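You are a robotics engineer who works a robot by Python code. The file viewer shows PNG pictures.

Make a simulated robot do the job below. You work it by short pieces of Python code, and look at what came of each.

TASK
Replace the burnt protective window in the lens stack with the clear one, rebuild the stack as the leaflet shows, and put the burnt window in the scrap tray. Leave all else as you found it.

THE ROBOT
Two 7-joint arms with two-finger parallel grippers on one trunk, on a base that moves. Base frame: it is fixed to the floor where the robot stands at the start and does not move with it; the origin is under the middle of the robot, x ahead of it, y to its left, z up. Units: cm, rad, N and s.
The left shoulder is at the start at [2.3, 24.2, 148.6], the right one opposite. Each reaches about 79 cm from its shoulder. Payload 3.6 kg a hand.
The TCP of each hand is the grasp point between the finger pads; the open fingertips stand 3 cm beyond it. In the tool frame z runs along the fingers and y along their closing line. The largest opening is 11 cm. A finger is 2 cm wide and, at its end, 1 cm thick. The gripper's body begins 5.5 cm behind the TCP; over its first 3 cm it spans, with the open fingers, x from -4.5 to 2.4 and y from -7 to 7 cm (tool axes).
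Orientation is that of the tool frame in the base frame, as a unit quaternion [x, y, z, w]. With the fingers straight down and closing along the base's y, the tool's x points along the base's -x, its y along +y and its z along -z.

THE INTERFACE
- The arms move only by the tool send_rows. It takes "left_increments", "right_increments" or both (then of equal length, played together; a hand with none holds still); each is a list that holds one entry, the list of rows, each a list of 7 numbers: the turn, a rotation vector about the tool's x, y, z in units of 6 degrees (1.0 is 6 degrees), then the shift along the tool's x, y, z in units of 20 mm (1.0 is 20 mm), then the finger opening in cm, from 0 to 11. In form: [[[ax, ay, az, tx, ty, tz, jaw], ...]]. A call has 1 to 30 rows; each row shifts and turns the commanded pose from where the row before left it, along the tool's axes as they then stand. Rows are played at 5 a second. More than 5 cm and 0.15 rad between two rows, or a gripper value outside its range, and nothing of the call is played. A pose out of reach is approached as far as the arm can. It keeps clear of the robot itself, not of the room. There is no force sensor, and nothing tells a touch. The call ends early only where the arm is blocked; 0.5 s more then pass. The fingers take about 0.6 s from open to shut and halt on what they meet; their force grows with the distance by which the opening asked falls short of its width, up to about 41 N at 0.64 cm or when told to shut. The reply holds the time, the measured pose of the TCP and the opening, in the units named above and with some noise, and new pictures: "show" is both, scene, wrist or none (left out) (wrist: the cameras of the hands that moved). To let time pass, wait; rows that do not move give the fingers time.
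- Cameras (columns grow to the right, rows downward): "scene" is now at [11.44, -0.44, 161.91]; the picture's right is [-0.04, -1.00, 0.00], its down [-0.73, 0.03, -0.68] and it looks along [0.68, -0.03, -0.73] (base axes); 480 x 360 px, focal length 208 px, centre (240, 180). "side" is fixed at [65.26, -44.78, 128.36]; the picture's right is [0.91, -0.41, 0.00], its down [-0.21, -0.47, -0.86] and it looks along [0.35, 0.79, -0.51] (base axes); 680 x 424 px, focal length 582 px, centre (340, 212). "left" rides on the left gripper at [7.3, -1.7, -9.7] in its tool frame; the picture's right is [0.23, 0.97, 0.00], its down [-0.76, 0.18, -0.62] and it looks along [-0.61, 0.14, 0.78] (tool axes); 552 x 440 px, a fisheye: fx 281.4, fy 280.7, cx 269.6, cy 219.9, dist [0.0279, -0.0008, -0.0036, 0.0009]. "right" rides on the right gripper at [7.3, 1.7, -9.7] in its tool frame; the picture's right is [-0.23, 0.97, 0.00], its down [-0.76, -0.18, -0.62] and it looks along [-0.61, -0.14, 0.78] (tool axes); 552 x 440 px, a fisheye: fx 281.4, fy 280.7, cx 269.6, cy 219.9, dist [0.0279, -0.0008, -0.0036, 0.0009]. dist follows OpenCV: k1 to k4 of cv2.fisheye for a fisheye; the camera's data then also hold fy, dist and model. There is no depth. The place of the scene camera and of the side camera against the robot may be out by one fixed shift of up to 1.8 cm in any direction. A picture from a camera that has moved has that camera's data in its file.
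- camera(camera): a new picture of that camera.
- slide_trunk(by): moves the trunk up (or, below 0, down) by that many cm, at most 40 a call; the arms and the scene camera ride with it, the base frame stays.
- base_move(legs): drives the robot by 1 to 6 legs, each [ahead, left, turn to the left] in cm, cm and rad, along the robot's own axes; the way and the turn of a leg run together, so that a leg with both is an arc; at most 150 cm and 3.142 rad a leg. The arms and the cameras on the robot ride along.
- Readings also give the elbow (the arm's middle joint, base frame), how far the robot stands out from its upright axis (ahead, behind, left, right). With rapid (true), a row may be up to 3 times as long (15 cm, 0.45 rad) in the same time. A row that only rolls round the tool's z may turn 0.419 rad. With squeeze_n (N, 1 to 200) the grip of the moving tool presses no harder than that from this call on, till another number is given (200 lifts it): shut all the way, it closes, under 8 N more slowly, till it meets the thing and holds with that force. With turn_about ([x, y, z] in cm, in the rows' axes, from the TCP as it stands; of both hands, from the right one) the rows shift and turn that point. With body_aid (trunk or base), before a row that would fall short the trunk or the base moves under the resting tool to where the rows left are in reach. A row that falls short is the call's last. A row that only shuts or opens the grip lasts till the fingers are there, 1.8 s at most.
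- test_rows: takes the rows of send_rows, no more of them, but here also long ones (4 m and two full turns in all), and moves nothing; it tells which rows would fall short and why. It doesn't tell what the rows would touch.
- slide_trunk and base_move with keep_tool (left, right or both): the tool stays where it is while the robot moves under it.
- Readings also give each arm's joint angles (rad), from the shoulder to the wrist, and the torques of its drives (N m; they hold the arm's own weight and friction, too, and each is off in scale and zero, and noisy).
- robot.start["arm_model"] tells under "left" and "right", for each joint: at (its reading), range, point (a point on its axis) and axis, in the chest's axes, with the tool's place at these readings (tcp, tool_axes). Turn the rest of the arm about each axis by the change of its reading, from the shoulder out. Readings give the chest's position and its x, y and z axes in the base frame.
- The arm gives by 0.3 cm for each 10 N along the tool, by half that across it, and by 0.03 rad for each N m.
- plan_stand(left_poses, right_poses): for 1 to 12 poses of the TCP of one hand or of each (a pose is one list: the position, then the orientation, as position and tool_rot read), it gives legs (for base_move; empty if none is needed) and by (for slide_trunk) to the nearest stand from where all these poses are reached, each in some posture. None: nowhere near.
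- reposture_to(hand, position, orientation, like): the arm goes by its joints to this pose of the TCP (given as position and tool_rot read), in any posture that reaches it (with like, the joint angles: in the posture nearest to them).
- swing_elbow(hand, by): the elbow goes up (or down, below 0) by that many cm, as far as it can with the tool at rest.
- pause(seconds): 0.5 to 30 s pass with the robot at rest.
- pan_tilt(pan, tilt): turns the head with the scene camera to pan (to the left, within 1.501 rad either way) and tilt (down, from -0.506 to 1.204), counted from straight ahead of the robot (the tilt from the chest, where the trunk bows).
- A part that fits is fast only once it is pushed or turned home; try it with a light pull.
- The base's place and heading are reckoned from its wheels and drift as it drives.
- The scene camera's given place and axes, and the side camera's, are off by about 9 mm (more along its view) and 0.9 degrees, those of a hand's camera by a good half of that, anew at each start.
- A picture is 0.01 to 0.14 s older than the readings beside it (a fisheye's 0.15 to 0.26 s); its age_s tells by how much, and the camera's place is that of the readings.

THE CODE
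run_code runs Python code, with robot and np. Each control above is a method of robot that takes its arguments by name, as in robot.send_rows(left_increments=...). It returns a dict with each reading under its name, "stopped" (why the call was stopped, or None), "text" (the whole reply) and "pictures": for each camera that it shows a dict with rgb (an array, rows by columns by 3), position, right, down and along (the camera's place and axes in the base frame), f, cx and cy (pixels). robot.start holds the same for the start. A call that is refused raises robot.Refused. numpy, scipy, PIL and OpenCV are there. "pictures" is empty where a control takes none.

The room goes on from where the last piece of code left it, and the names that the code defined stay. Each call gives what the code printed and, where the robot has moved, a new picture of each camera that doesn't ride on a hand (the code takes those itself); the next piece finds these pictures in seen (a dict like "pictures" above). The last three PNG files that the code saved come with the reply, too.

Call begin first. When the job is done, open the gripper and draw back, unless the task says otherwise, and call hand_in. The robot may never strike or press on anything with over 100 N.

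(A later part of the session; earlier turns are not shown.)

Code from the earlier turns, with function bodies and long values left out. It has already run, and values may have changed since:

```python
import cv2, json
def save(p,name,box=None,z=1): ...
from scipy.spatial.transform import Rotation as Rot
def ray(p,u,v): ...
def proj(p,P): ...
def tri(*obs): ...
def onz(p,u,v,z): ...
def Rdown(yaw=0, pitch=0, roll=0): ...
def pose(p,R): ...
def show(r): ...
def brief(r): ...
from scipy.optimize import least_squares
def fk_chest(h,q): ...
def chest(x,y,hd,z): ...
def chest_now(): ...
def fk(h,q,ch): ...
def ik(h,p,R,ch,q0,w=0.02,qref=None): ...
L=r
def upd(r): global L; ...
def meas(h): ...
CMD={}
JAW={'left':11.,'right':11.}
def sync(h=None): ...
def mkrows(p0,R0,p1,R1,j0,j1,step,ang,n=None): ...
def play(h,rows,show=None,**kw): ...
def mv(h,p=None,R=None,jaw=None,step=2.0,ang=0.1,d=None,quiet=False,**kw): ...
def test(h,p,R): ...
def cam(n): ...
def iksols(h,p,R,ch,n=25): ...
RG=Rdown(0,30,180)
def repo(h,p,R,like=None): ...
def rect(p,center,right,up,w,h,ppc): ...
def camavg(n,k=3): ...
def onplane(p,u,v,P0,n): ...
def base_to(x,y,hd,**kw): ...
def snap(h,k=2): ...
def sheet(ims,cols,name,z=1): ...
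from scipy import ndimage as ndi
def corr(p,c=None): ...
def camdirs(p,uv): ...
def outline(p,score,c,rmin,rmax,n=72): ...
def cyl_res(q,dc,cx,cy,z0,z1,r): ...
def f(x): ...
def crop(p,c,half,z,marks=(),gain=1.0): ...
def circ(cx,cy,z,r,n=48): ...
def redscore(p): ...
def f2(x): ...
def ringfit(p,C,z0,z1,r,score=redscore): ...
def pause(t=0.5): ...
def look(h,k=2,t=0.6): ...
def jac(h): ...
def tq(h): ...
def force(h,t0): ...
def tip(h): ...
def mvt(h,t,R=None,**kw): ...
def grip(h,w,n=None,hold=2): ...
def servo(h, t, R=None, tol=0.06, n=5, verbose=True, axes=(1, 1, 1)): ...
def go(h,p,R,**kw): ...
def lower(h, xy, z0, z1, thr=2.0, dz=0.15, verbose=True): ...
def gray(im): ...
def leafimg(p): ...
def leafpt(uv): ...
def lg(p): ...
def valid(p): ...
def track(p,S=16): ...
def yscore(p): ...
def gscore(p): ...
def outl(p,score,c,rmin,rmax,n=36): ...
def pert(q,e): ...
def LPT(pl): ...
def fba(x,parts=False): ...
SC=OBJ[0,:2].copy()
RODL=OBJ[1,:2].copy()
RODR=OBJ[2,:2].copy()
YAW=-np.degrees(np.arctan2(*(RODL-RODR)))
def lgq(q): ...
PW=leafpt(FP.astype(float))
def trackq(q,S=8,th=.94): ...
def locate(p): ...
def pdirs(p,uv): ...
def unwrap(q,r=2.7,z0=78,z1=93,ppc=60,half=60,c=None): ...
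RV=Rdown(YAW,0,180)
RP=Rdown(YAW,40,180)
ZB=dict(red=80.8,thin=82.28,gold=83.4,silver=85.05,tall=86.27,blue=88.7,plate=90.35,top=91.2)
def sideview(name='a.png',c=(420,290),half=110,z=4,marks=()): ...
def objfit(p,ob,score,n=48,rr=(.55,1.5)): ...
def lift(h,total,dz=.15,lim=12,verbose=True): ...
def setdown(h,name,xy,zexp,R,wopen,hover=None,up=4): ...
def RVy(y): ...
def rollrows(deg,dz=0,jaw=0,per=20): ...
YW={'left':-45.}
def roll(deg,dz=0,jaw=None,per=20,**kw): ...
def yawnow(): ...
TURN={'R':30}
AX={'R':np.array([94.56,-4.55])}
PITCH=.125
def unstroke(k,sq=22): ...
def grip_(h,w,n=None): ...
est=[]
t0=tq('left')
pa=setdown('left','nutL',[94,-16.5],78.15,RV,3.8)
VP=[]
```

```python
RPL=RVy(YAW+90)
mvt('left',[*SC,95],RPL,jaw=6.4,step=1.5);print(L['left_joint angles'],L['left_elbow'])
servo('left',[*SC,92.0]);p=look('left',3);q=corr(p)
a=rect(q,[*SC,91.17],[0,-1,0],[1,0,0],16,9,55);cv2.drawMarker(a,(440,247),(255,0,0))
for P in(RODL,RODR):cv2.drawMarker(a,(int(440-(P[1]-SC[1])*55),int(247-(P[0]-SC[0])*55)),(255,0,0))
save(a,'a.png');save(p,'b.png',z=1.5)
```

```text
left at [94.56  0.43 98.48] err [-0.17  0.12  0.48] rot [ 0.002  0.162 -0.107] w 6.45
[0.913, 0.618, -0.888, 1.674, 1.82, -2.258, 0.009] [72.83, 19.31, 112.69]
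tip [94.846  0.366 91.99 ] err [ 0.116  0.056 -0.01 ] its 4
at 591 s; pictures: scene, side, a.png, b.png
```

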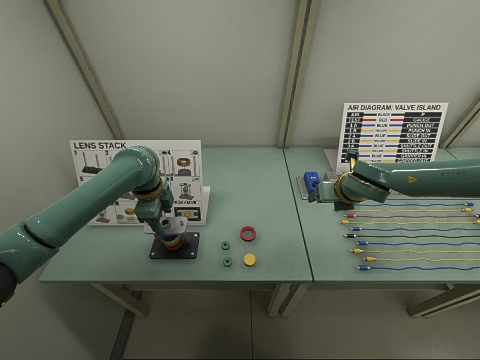

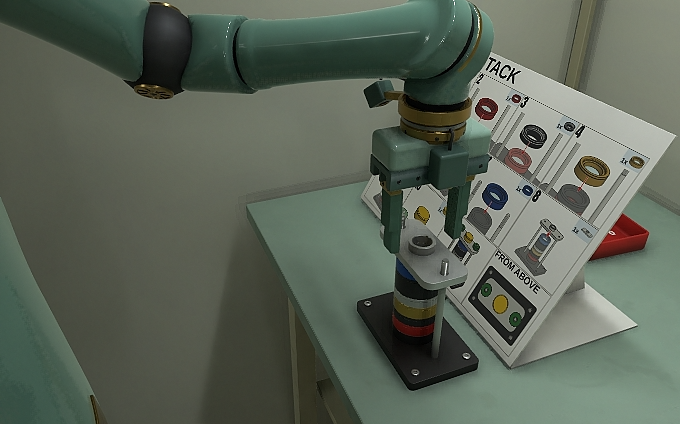

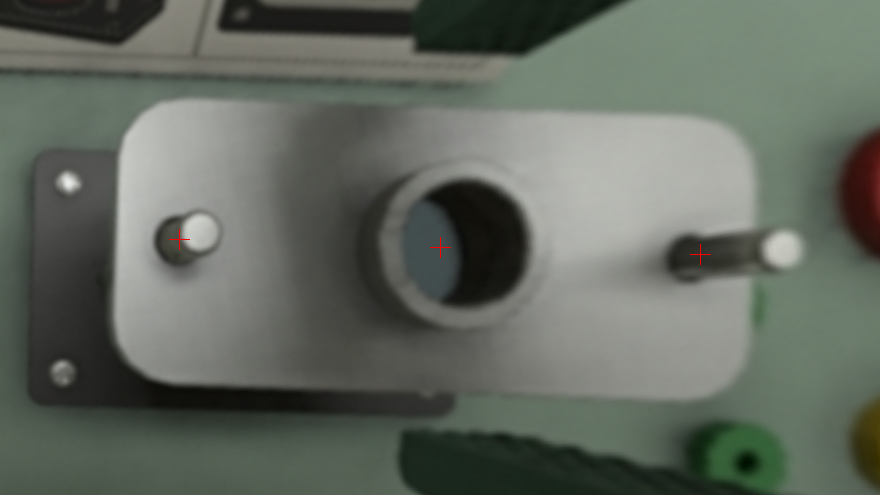

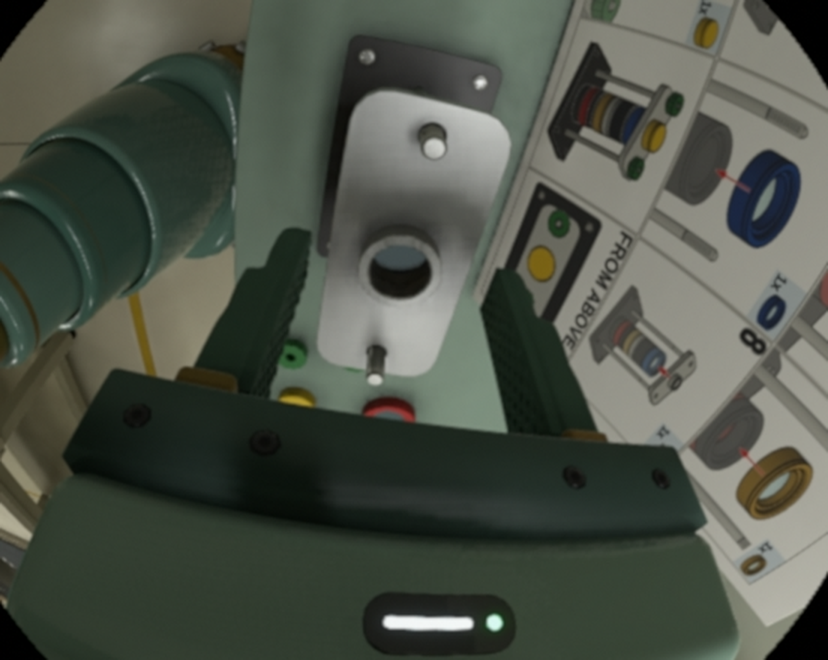

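```python
servo('left',[SC[0],SC[1],90.42],tol=.07,n=6)
t00=tq('left');grip('left',0,22);print(tip('left'),force('left',t00));pplate0=look('left',3);qplate0=locate(pplate0);print(qplate0['n'],qplate0['e'],qplate0['tp']+3*qplate0['tR'][:,2])
a=sideview(None)
lift('left',1.0,dz=.2);b=sideview(None)
sheet([a,b],2,'a.png')
```

```text
tip [94.786  0.226 90.43 ] err [ 0.056 -0.084  0.01 ] its 5
grip 5.34
[94.776  0.236 90.41 ] [-0.38   0.788 -1.027]
46 [-0.07  -0.032  0.132  0.003 -0.002  0.   ] [94.722  0.201 90.552]
[[94.746  0.286 90.47   0.328  0.108 -0.163  5.34 ]
 [94.446  0.334 90.75   2.145 -0.833 -0.471  5.34 ]
 [94.586  0.254 90.93   2.523 -0.144 -0.46   5.34 ]
 [94.652  0.2   91.16   0.802 -0.606 -0.767  5.34 ]
 [94.662  0.21  91.28   0.805 -0.769 -0.711  5.34 ]]
at 605 s; pictures: scene, side, a.png
```

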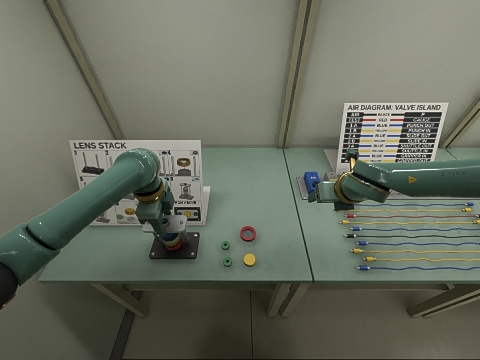

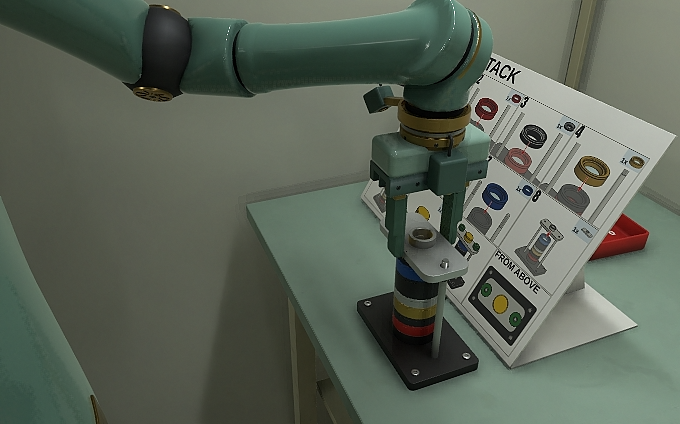

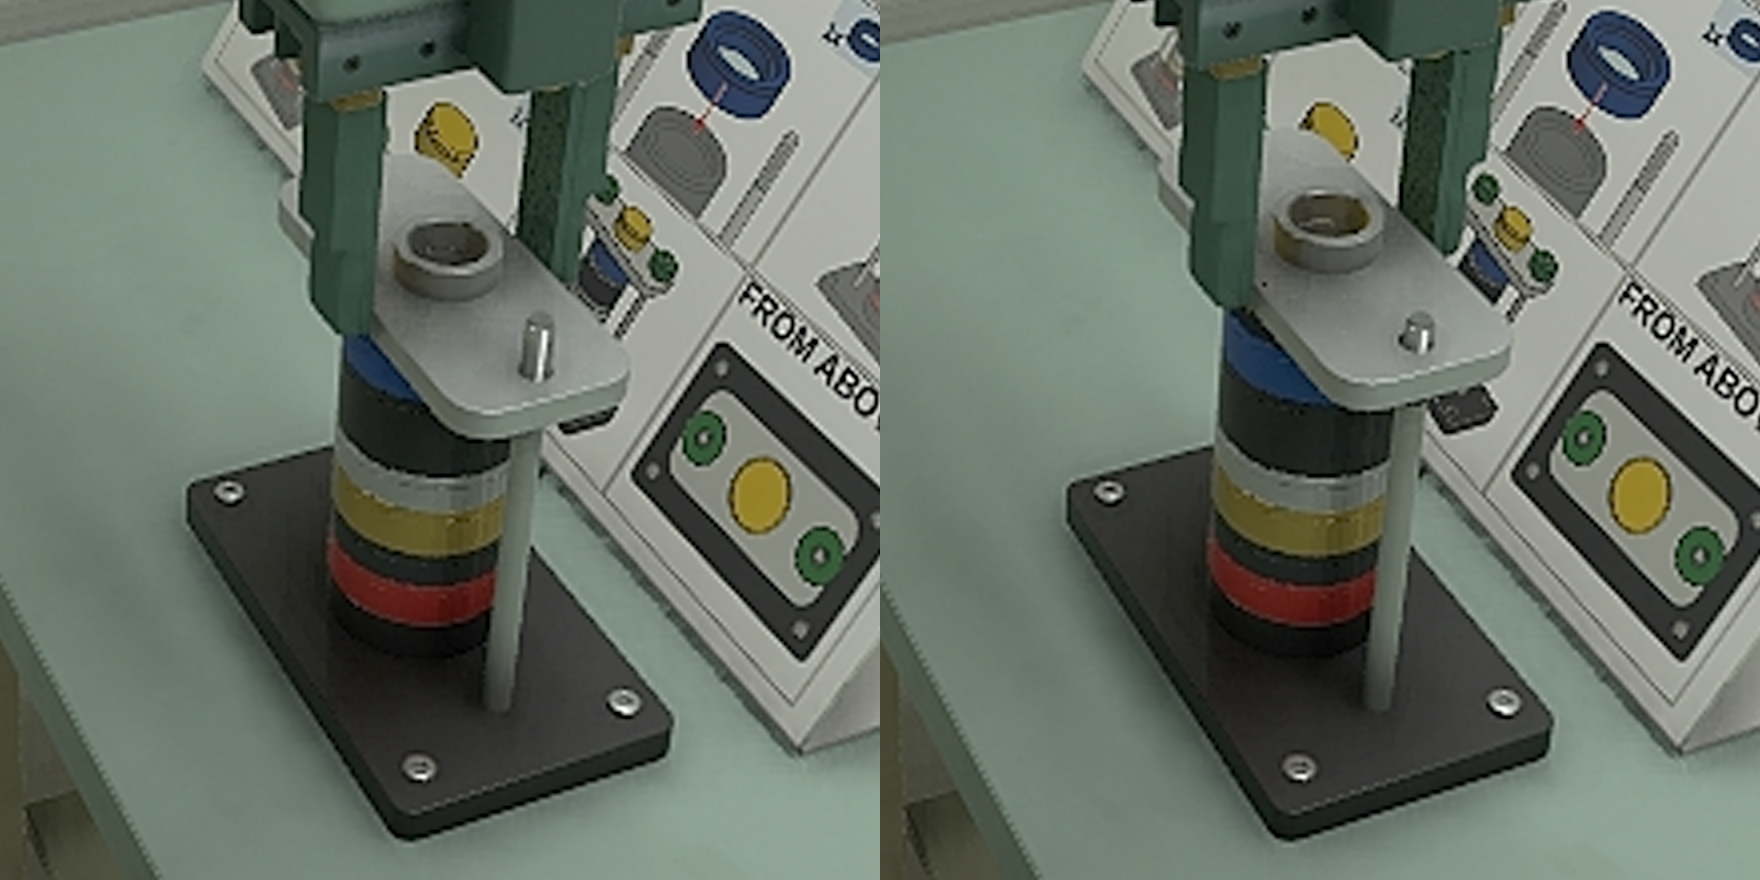

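```python
REFPL=[]
for i in range(5):
    lift('left',.4,dz=.4);REFPL.append(look('left',3))
sheet([crop(p,[275,170],110,2.5,gain=1.3) for p in REFPL]+[sideview(None,(425,235),55,5)],3,'a.png')
mv('left',d=[0,0,3.5],step=1,quiet=True)
pa=setdown('left','plate',[94,15.5],78.0+(90.42-90.25)+.3,RV,6.6);save(pa,'b.png',z=1.5)
```

```text
[[94.766  0.286 91.79  -0.642  1.227  1.292  5.34 ]]
[[94.607  0.214 92.22  -2.208  0.757  1.038  5.34 ]]
[[94.747  0.384 92.68  -0.561  0.135  0.322  5.34 ]]
[[94.696  0.226 92.97   1.409  0.059 -0.295  5.34 ]]
[[94.496  0.244 93.28  -1.362  0.211  0.195  5.34 ]]
down at [94.05  15.424 78.16 ] F [-0.841  0.148  3.039] expected 78.47
grip 6.57
at 634 s; pictures: scene, side, a.png, b.png
```

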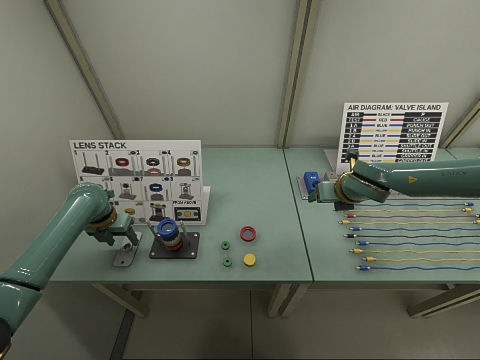

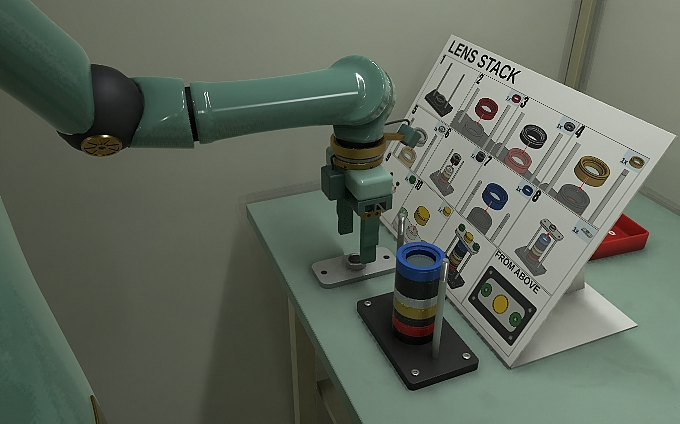

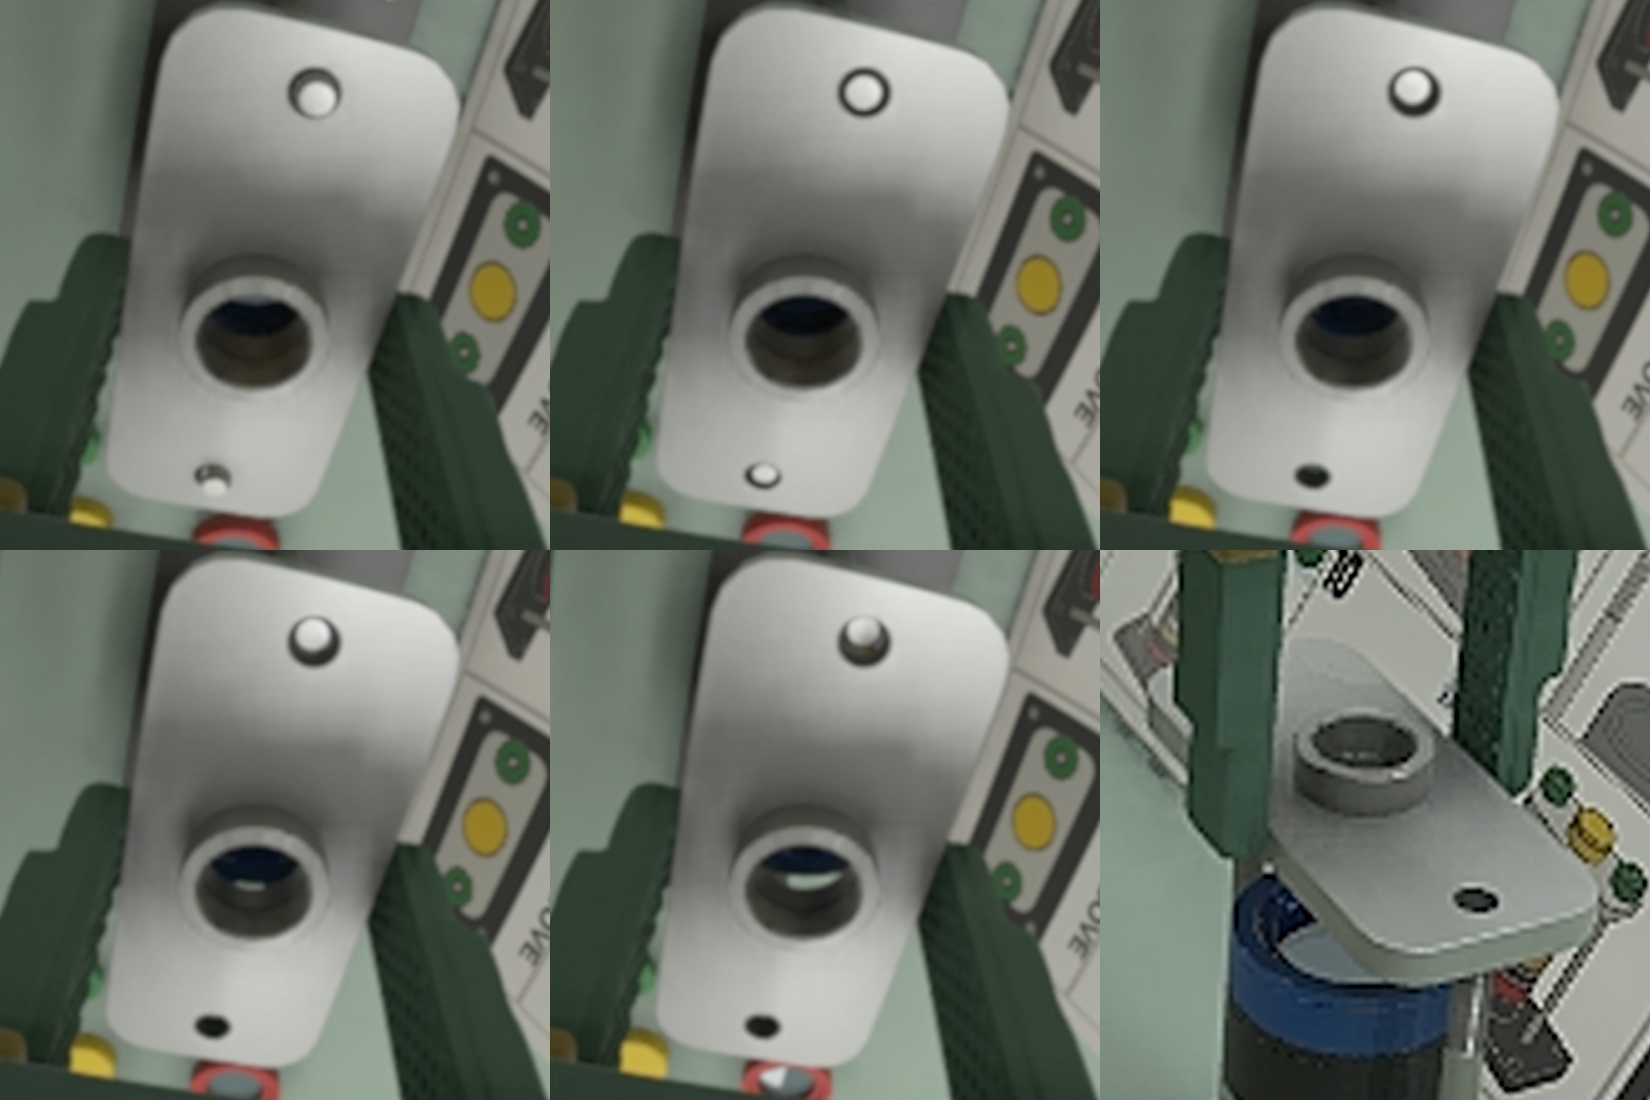

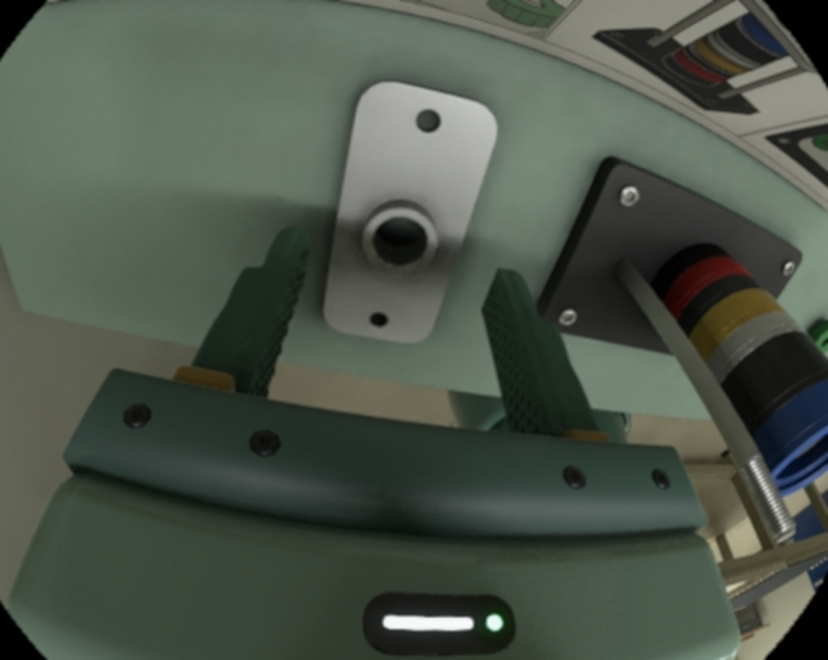

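```python
mvt('left',[94,15.5,96],step=2.5,quiet=True)
go('left',np.r_[SC+[.6,0],95]-3*RP[:,2],RP,jaw=6.0,step=2.5);print(L['left_joint angles'],L['left_elbow'])
def ttip(q): return q['tp']+3*q['tR'][:,2]
def ctip(h='left'): return CMD[h][0]+3*CMD[h][1][:,2]
rows_=[]
for d in [[0,0,0],[0,0,-.5],[0,0,-.5],[0,0,-.15],[0,0,-.15],[0,0,-.15],[.05,0,0],[.05,0,0],[.1,0,0],[0,.05,0],[0,.1,0],[-.1,0,0],[0,-.1,0],[0,0,0],[0,0,.2],[0,0,-.2]]:
    mv('left',d=d,quiet=True);q=locate(look('left',1));print(d,q['n'],'true-cmd',ttip(q)-ctip(),'read-true',tip('left')-ttip(q),np.degrees(Rot.from_matrix(q['tR']@RP.T).as_rotvec()))
save(q,'a.png',z=2)
```

```text
left at [93.3   0.53 97.75] err [-0.103  0.164  0.452] rot [ 0.118 -0.027  0.011] w 5.96
[0.241, 0.492, -0.419, 2.147, 0.719, -1.749, -2.021] [58.99, 16.5, 102.04]
[0, 0, 0] 84 true-cmd [-0.197  0.152  0.615] read-true [ 0.106  0.026 -0.152] [ 0.203  0.005 -0.022]
[0, 0, -0.5] 79 true-cmd [-0.2    0.066  0.503] read-true [ 0.107 -0.033 -0.091] [0.072 0.083 0.034]
[0, 0, -0.5] 76 true-cmd [-0.078  0.076  0.589] read-true [-0.016 -0.023 -0.178] [0.018 0.045 0.013]
[0, 0, -0.15] 76 true-cmd [-0.133  0.165  0.458] read-true [0.02  0.058 0.014] [-0.01   0.039  0.089]
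[0, 0, -0.15] 74 true-cmd [-0.205  0.034  0.496] read-true [ 0.042  0.089 -0.014] [ 0.001  0.061 -0.004]
[0, 0, -0.15] 74 true-cmd [-0.215  0.076  0.65 ] read-true [ 0.072  0.107 -0.139] [-0.026  0.042  0.053]
[0.05, 0, 0] 74 true-cmd [-0.308  0.082  0.606] read-true [ 0.074  0.001 -0.015] [0.035 0.098 0.025]
[0.05, 0, 0] 75 true-cmd [-0.354  0.09   0.612] read-true [ 0.071 -0.007 -0.021] [0.036 0.099 0.025]
[0.1, 0, 0] 76 true-cmd [-0.2    0.152  0.414] read-true [ 0.077 -0.089 -0.002] [ 0.103  0.076 -0.002]
[0, 0.05, 0] 74 true-cmd [-0.206  0.091  0.403] read-true [ 0.073 -0.088 -0.002] [ 0.101  0.061 -0.001]
[0, 0.1, 0] 75 true-cmd [-0.265  0.021  0.452] read-true [ 0.152  0.082 -0.001] [0.    0.082 0.008]
[-0.1, 0, 0] 74 true-cmd [-0.342  0.103  0.595] read-true [ 0.119 -0.03  -0.103] [0.01  0.138 0.043]
[0, -0.1, 0] 74 true-cmd [-0.232  0.017  0.538] read-true [ 0.038 -0.044 -0.107] [ 0.009 -0.001  0.019]
[0, 0, 0] 74 true-cmd [-0.231  0.03   0.53 ] read-true [ 0.037 -0.046 -0.099] [0.014 0.006 0.019]
[0, 0, 0.2] 76 true-cmd [ 0.06  -0.064  0.671] read-true [-0.073 -0.023 -0.029] [ 0.02   0.034 -0.   ]
[0, 0, -0.2] 74 true-cmd [-0.306 -0.197  0.542] read-true [ 0.103  0.05  -0.111] [-0.02   0.027  0.065]
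at 655 s; pictures: scene, side, a.png
```

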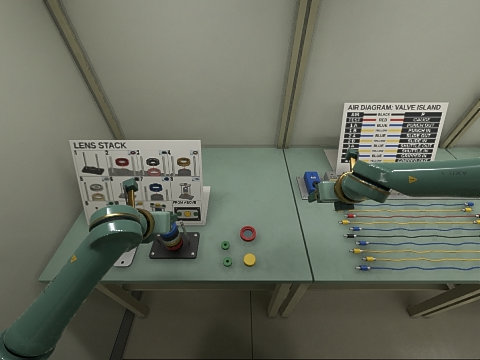

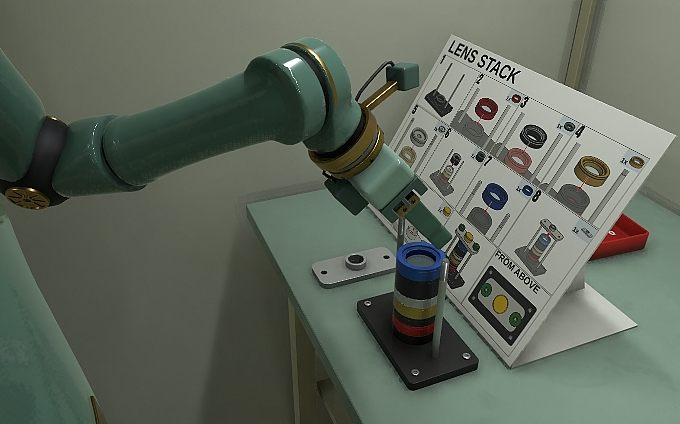

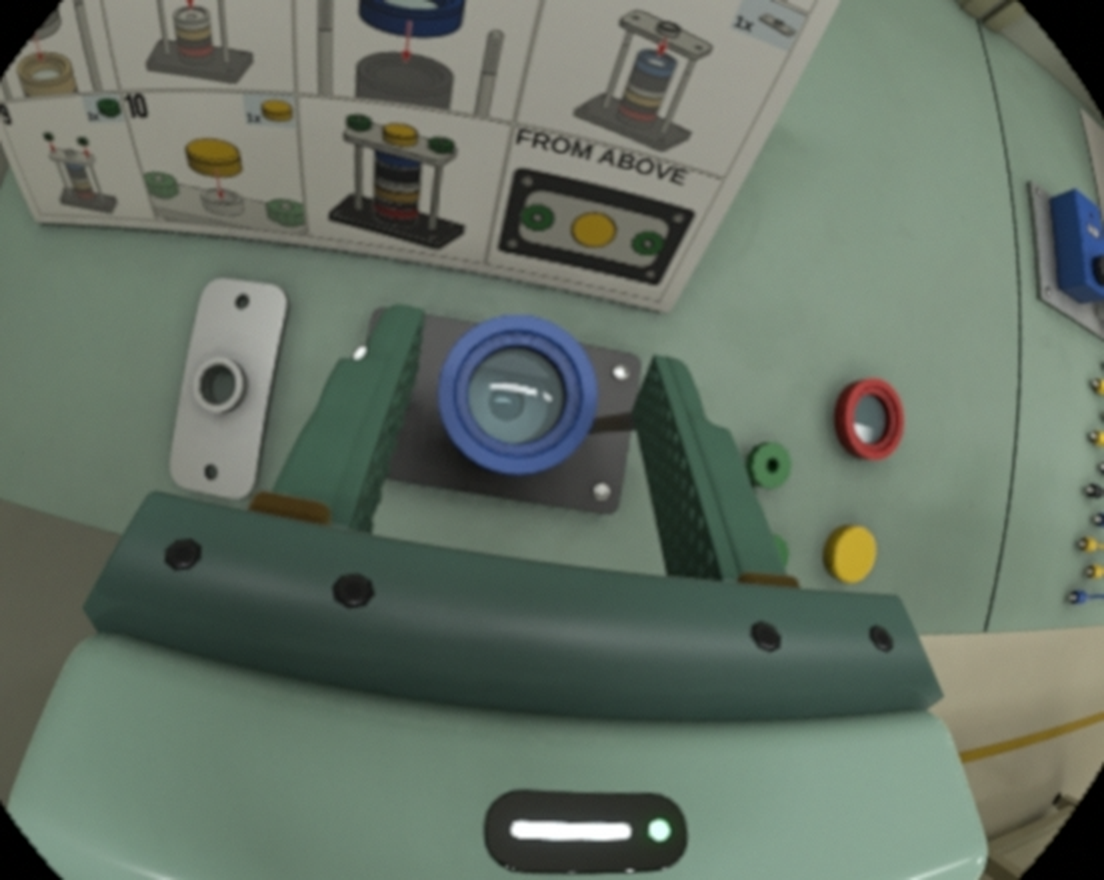

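```python
def nudge(h='left',g=.6):
    p,R=CMD[h];CMD[h]=(p+g*(meas(h)[0]-p),R)
nudge(g=1.0)
def here(k=1):
    return locate(look('left',k,t=.6))
def tservo(t,tol=.07,tolz=.1,n=8,verbose=True,step=1.0):
    # fingertip centre to t in the leaflet's frame
    t=np.array(t,float);mvt('left',t,quiet=True,step=step);bias=np.zeros(3)
    for i in range(n):
        q=here();e=t-ttip(q)
        if np.abs(e[:2]).max()<tol and abs(e[2])<tolz:break
        if i==n-1:break
        d=e*(.7 if np.abs(e).max()>.2 else .5)
        mv('left',d=d,quiet=True);bias+=d
    p,R=CMD['left'];CMD['left']=(p-bias,R)
    if verbose:print('true tip',ttip(q),'err',ttip(q)-t,'its',i,'n',q['n'])
    return q
RH=dict(red=1.48,thin=1.12,gold=1.65,silver=1.22,tall=2.43,blue=1.65)
GZ=dict(red=.95,thin=.85,gold=1.0,silver=.85,tall=1.2,blue=1.0)
FWD=np.array([np.cos(np.radians(YAW)),np.sin(np.radians(YAW))])
GX=.62;TAKEN={}
def take(name):
    xy=SC+GX*FWD
    if abs(JAW['left']-6.0)>.01:grip_('left',6.0)
    tservo([*xy,94.6],tol=.1,tolz=.3,step=2)
    if ZB[name]+GZ[name]<88:tservo([*xy,ZB[name]+GZ[name]+2.2],tol=.1,tolz=.2,step=1.2)
    q0=tservo([*xy,ZB[name]+GZ[name]],tol=.08,tolz=.07,step=.7)
    t00=tq('left');grip('left',0,15);q=here(2);print('gripped at',ttip(q),force('left',t00));a=sideview(None)
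    TAKEN[name]=dict(q0=q0,q=q)
    lift('left',.9,dz=.3,lim=8);b=sideview(None);q1=here(2);TAKEN[name]['q1']=q1
    sheet([a,b],2,'a.png');sheet([crop(x,[270,205],80,4,gain=1.3) for x in(q0,q,q1)],3,'b.png')
take('blue')
```

```text
true tip [95.413  0.37  94.714] err [0.063 0.078 0.114] its 0 n 78
true tip [95.392  0.265 89.719] err [ 0.042 -0.027  0.019] its 1 n 54
grip 5.38
gripped at [95.463  0.258 89.819] [-0.286  0.751  0.349]
[[95.443  0.121 89.898 -0.537  0.002 -0.68   5.38 ]
 [95.503  0.263 90.158 -0.901  0.376 -0.19   5.38 ]
 [95.413  0.291 90.428 -1.634  0.483 -0.113  5.38 ]]
at 665 s; pictures: scene, side, a.png, b.png
```

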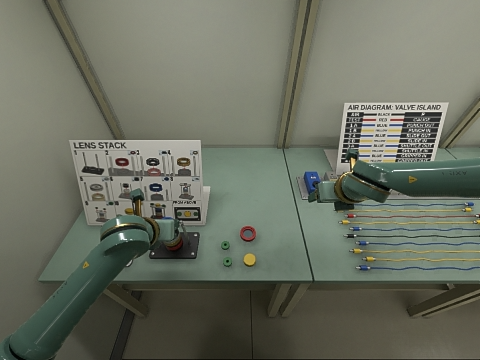

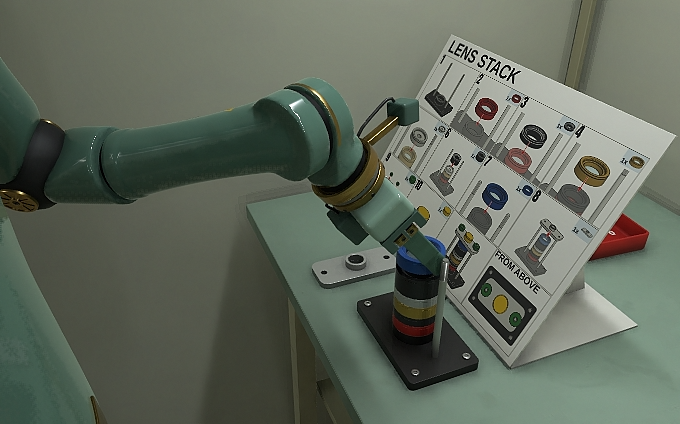

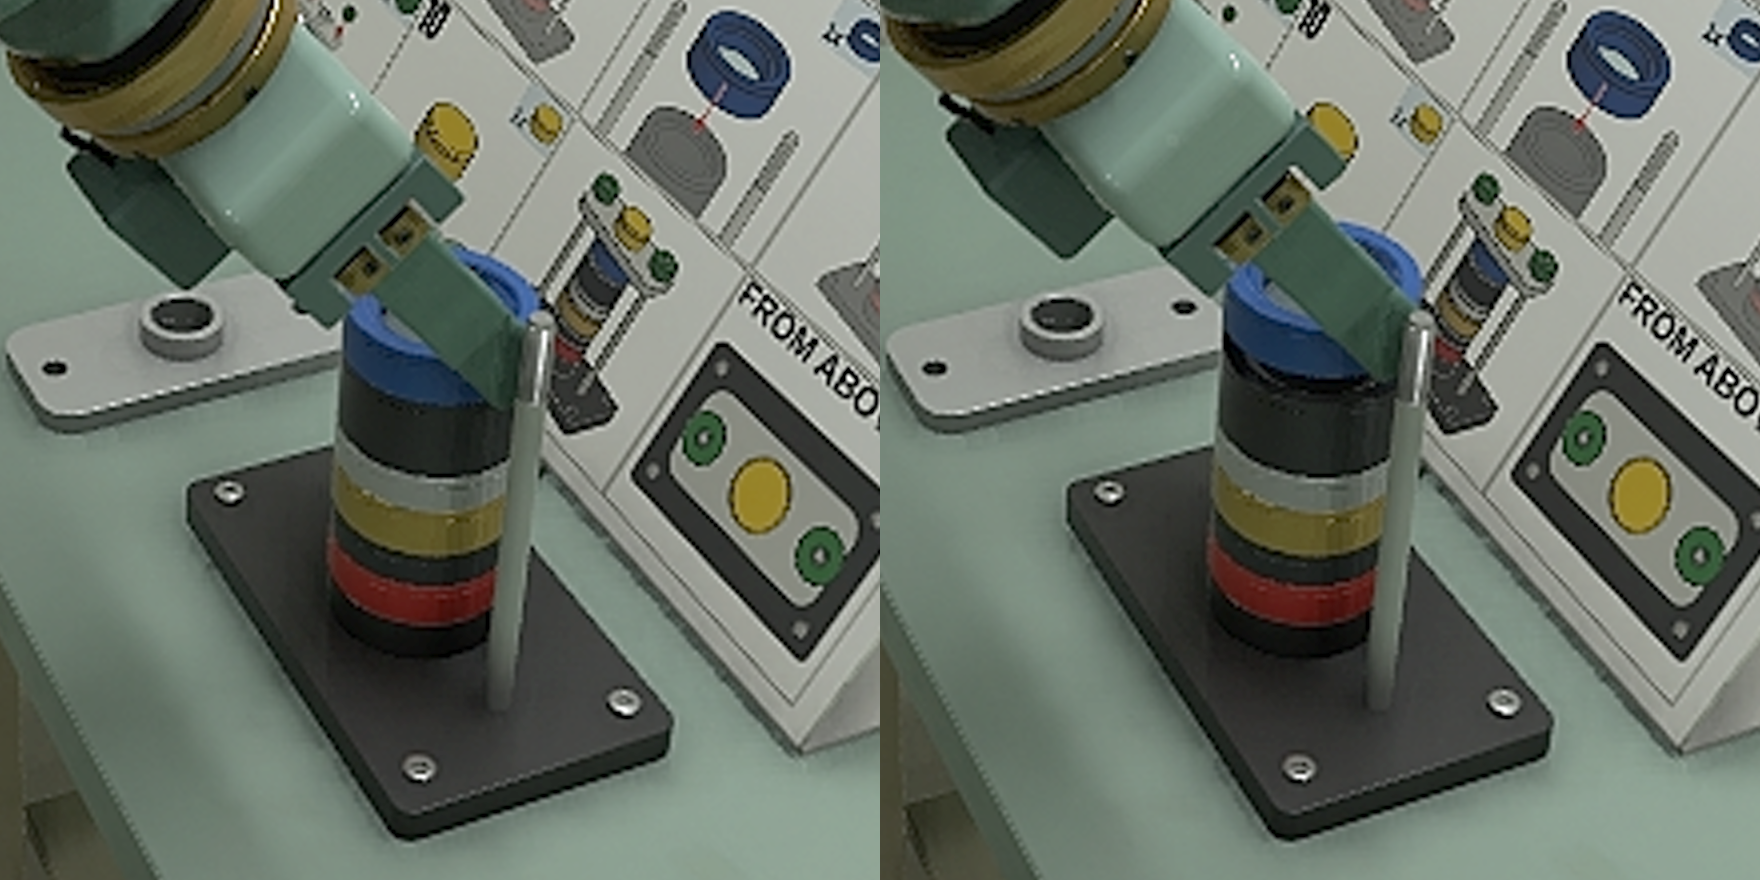

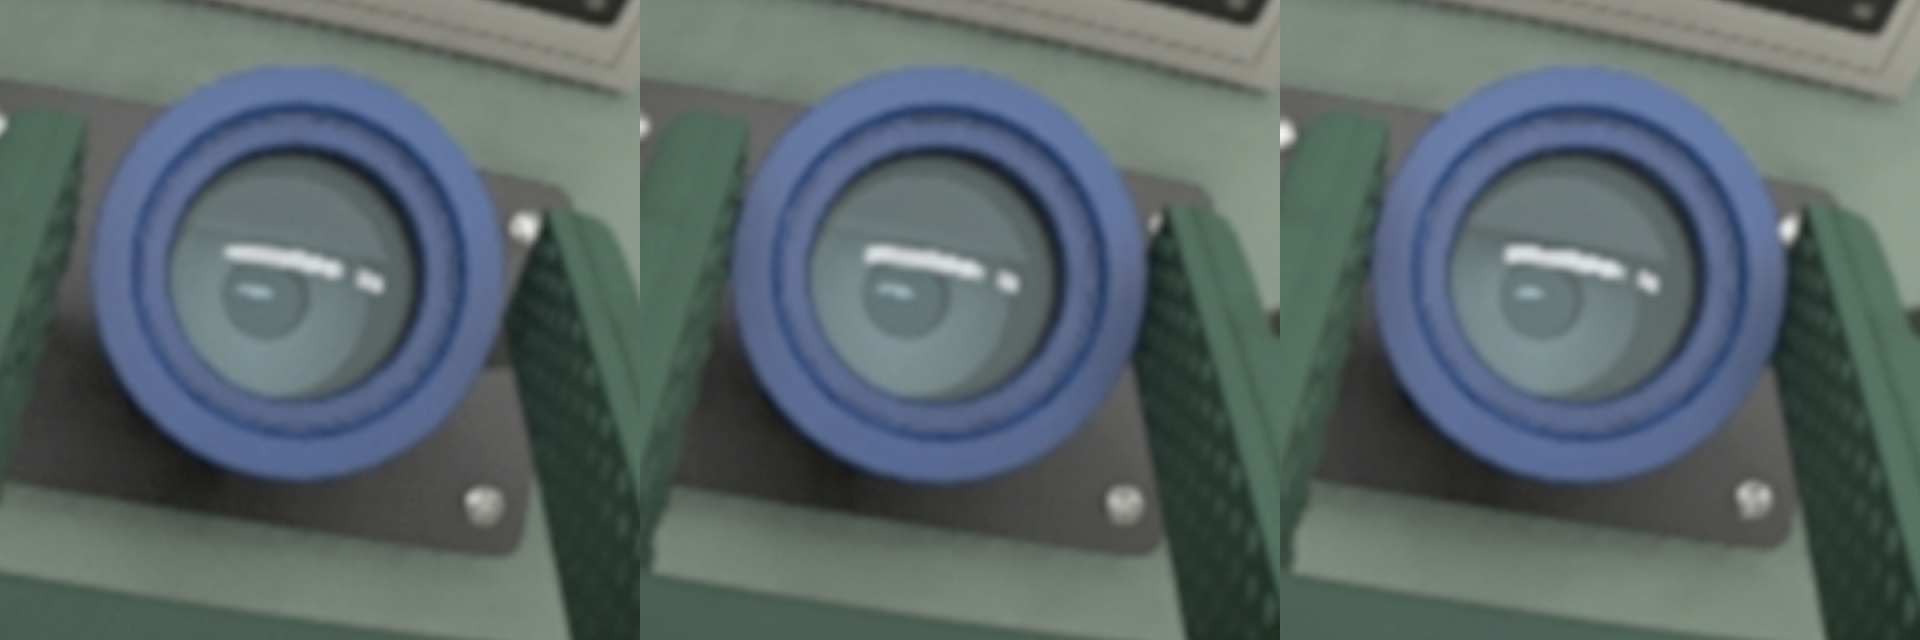

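```python
mvt('left',[*ctip()[:2],96],step=1.0,quiet=True)
SPOT=dict(blue=([97.5,25],5),tall=([96.5,33],15),silver=([89,32.5],15),gold=([89.5,24.5],5),thin=([106,-17],-20),red=([98,-33],-35),new=([98,-24],-25))
def tpath(h,wps):
    p0,R0=CMD[h];rows=[]
    for t,R in wps:
        p=np.array(t,float)-3*R[:,2];rows+=mkrows(p0,R0,p,R,0,JAW[h],5,.14);p0,R0=p,R
    return robot.test_rows(**{h+'_increments':[rows[:30]]})['text']
def spot(name):
    xy,yw=SPOT[name];return np.array(xy)+GX*np.array([np.cos(np.radians(yw)),np.sin(np.radians(yw))]),Rdown(yw,40,180)
for k in SPOT:
    xy,R=spot(k);print(k,tpath('left',[([*xy,96],R),([*xy,79],R)]))
```

```text
blue every row is in reach
tall every row is in reach
silver every row is in reach
gold every row is in reach
thin every row is in reach
red every row is in reach
new every row is in reach
at 667 s; pictures: scene, side
```

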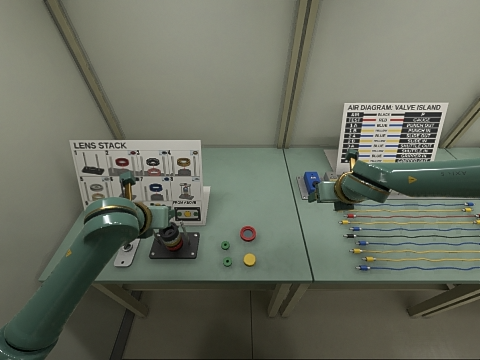

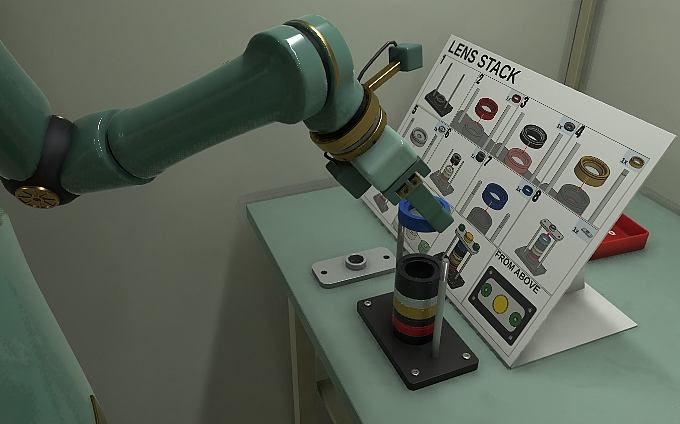

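```python
SPOT['thin']=([90.5,-33],-30);SPOT['red']=([99,-33.5],-30)
go('right',[92,-60,104],RG,step=3)
def park(name):
    mvt('left',[*ctip()[:2],96],step=1.0,quiet=True)
    xy,R=spot(name);p=setdown('left',name,xy,78.3+GZ[name],R,6.4,hover=96)
    print(L['left_joint angles'],L['left_elbow'],L['stands out'])
    mvt('left',[*xy,96],step=2.5,quiet=True);mvt('left',[*(SC+GX*FWD),96],RP,step=2.5,jaw=6.0,quiet=True);pause();nudge()
    return p
p=park('blue');save(p,'c.png',z=1.3);take('tall')
```

```text
right at [ 92.12 -60.02 103.84] err [ 0.12 -0.02 -0.16] rot [ 0.273 -0.128  0.31 ] w 7.48
down at [98.089 25.117 79.329] F [1.418 0.116 2.893] expected 79.3
grip 6.38
[0.127, 0.826, -0.26, 1.494, 0.833, -0.824, -2.601] [56.31, 25.4, 107.37] [51.8, 32.4, 53.7, 61.2]
true tip [95.293  0.34  94.591] err [-0.057  0.048 -0.009] its 0 n 76
true tip [95.274  0.24  89.558] err [-0.076 -0.051 -0.112] its 4 n 54
true tip [95.325  0.485 87.407] err [-0.025  0.193 -0.063] its 7 n 39
grip 5.39
gripped at [95.459  0.247 87.523] [ 0.385 -0.108  0.648]
[[95.463  0.286 87.548  0.231 -0.062 -2.043  5.39 ]
 [95.483  0.206 87.908  0.288 -0.305 -2.075  5.39 ]
 [95.453  0.296 88.278  0.227 -0.204 -1.83   5.39 ]]
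at 714 s; pictures: scene, side, c.png, a.png, b.png
```

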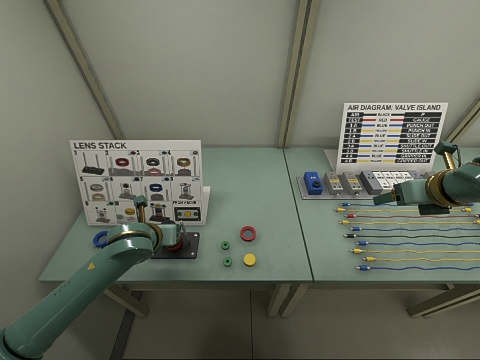

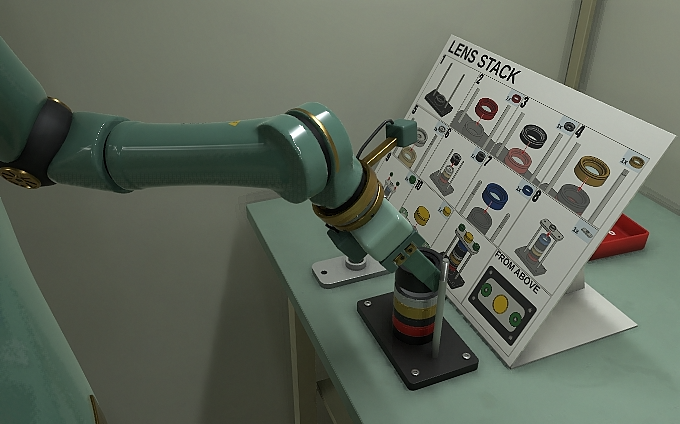

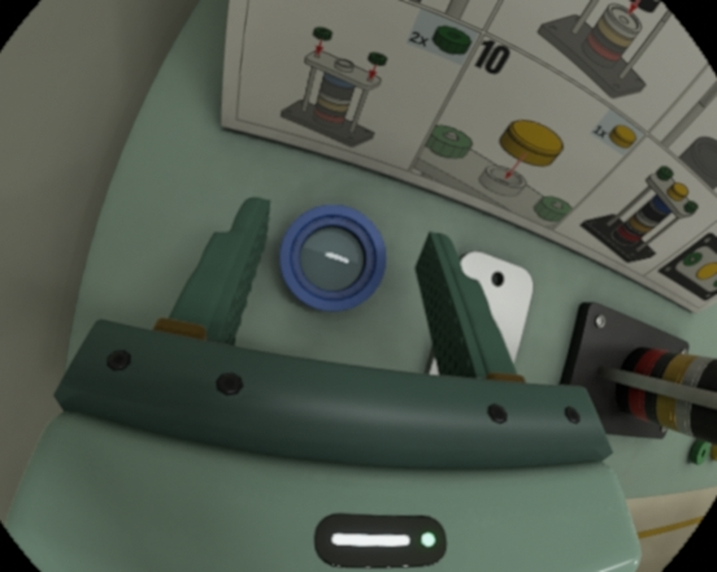

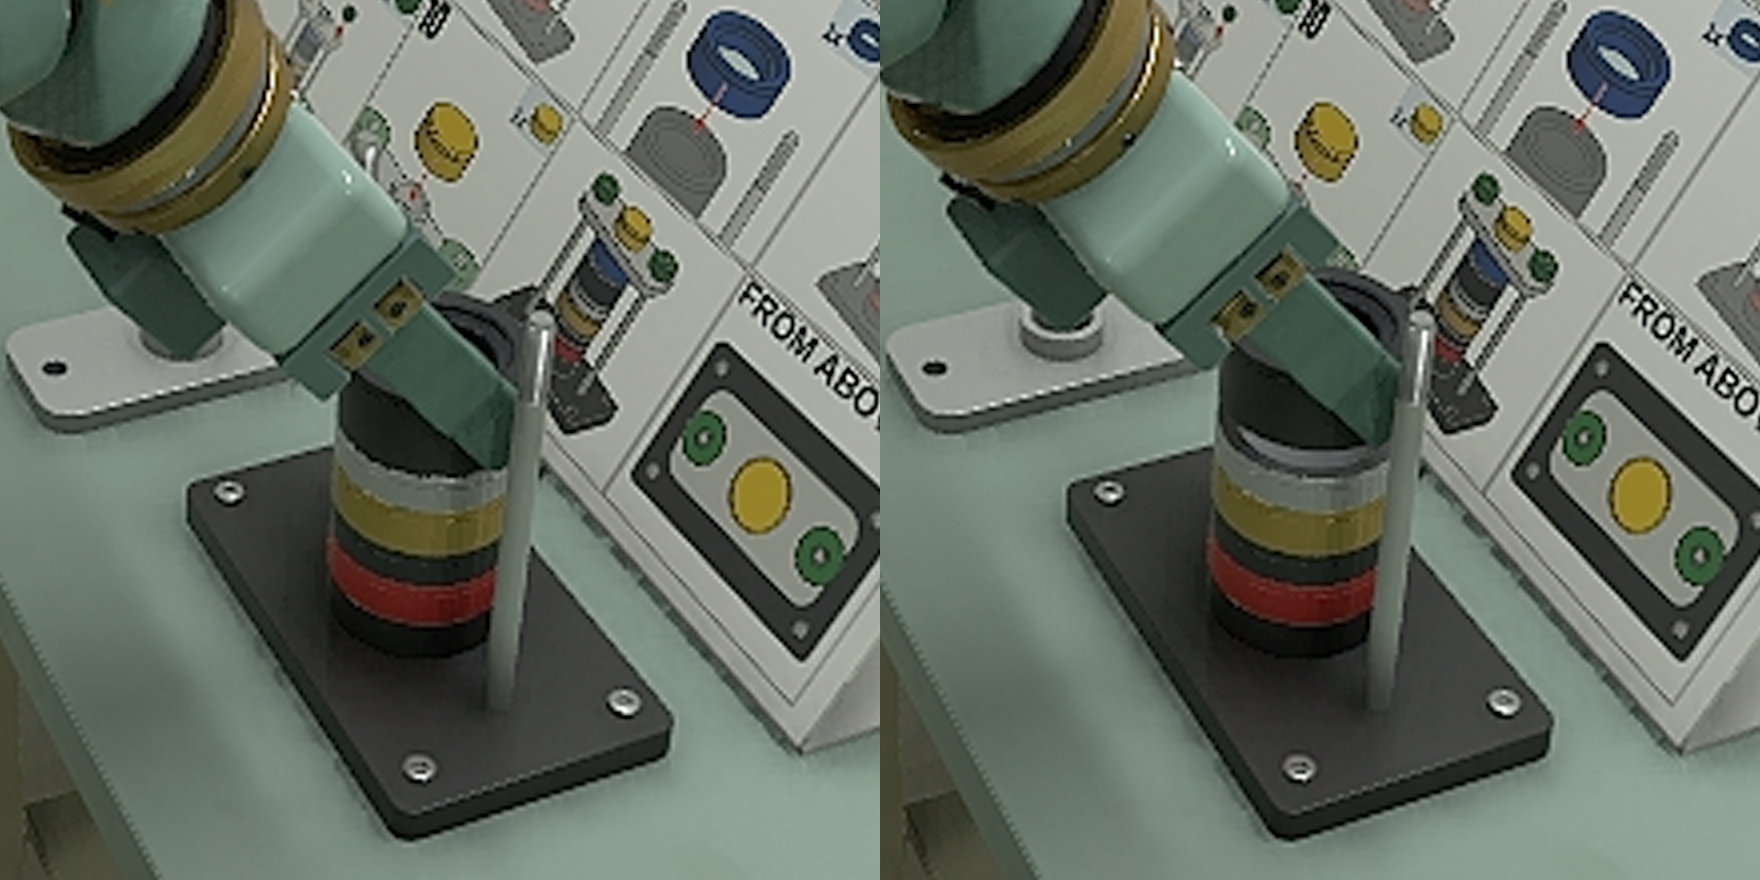

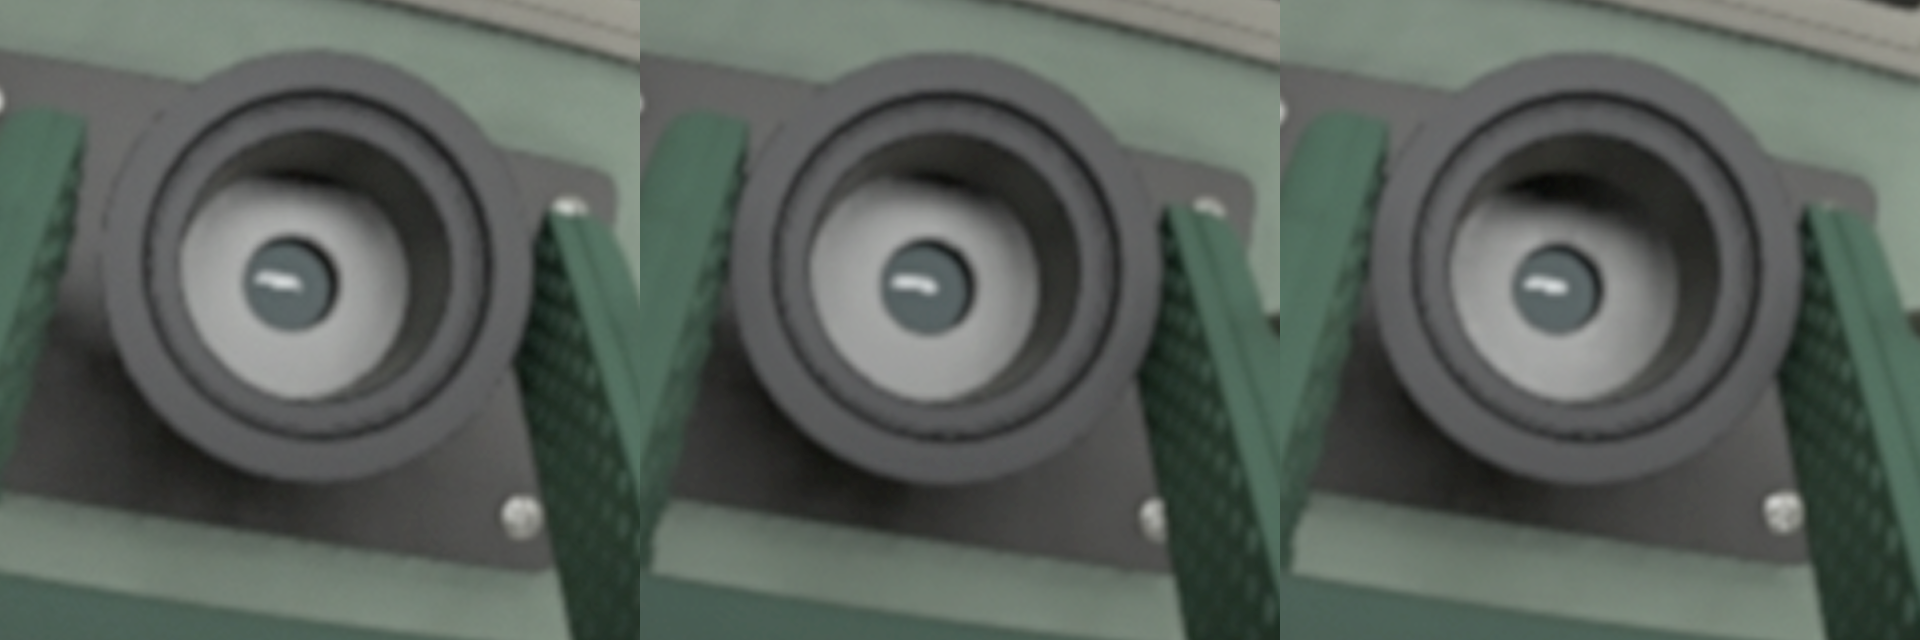

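```python
def groove(q,c,z,r=2.13,span=.3,n=72,verbose=False):
    # centre of the dark line round the recess, on the plane z
    g=gray(q['rgb']).astype(np.float32);c=np.array(c[:2],float)
    for it in range(3):
        a=np.linspace(0,2*np.pi,n,endpoint=False);sp=span if it==0 else .17;rs=np.arange(r-sp,r+sp,.005)
        P=np.stack([c[0]+np.outer(np.cos(a),rs),c[1]+np.outer(np.sin(a),rs),np.full((n,len(rs)),z)],-1)
        uv=proj(q,P.reshape(-1,3));v=ndi.map_coordinates(g,[uv[:,1],uv[:,0]],order=3).reshape(n,-1)
        d2=ndi.gaussian_filter1d(v,9,axis=1,order=2,mode='nearest');k=d2.argmax(1);ok=(k>3)&(k<len(rs)-4)
        pts=P[np.arange(n),k][ok,:2]
        f_=least_squares(lambda y:np.hypot(*(pts-y[:2]).T)-y[2],[*c,r],loss='cauchy',f_scale=.015);c=f_.x[:2];r=f_.x[2]
    return f_.x,float(np.median(np.abs(f_.fun))),int(ok.sum())
for k in TAKEN:
    for j in('q0','q'):
        q=TAKEN[k][j];T=trackq(q);ks=list(T);res=proj(q,PW[ks])-np.array([T[i] for i in ks])
        print(k,j,groove(q,SC,ZB[k]+RH[k]-.1),'leaf res',np.abs(res).mean(0),np.abs(res).max(),len(ks),q['e'],ttip(q))
q=TAKEN['tall']['q0'];T=trackq(q);ks=list(T);im=cv2.resize(q['rgb'],None,fx=2,fy=2)
for i in ks:
    a=proj(q,PW[i])[0]*2;b=a+(T[i]*2-a)*30;cv2.line(im,tuple(a.astype(int)),tuple(b.astype(int)),(255,0,0),1);cv2.circle(im,tuple(a.astype(int)),2,(0,255,0),-1)
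save(im,'a.png')
```

```text
blue q0 (array([94.728,  0.307,  2.082]), 0.0048843262377014085, 72) leaf res [0.062 0.075] 0.7934130942435473 54 [-0.084  0.011  0.058 -0.     0.001  0.001] [95.392  0.265 89.719]
blue q (array([94.701,  0.301,  2.087]), 0.004770969154880289, 72) leaf res [0.061 0.073] 0.7440913997294132 54 [-0.005 -0.004  0.205  0.     0.     0.002] [95.463  0.258 89.819]
tall q0 (array([94.729,  0.303,  2.1  ]), 0.004875713037254759, 72) leaf res [0.089 0.105] 1.0336245995935656 39 [-0.037  0.049  0.14   0.     0.    -0.   ] [95.325  0.485 87.407]
tall q (array([94.738,  0.391,  2.1  ]), 0.004879174769122585, 72) leaf res [0.083 0.104] 1.0013669392251359 39 [-0.032  0.031  0.136  0.     0.    -0.   ] [95.459  0.247 87.523]
at 714 s; pictures: a.png
```

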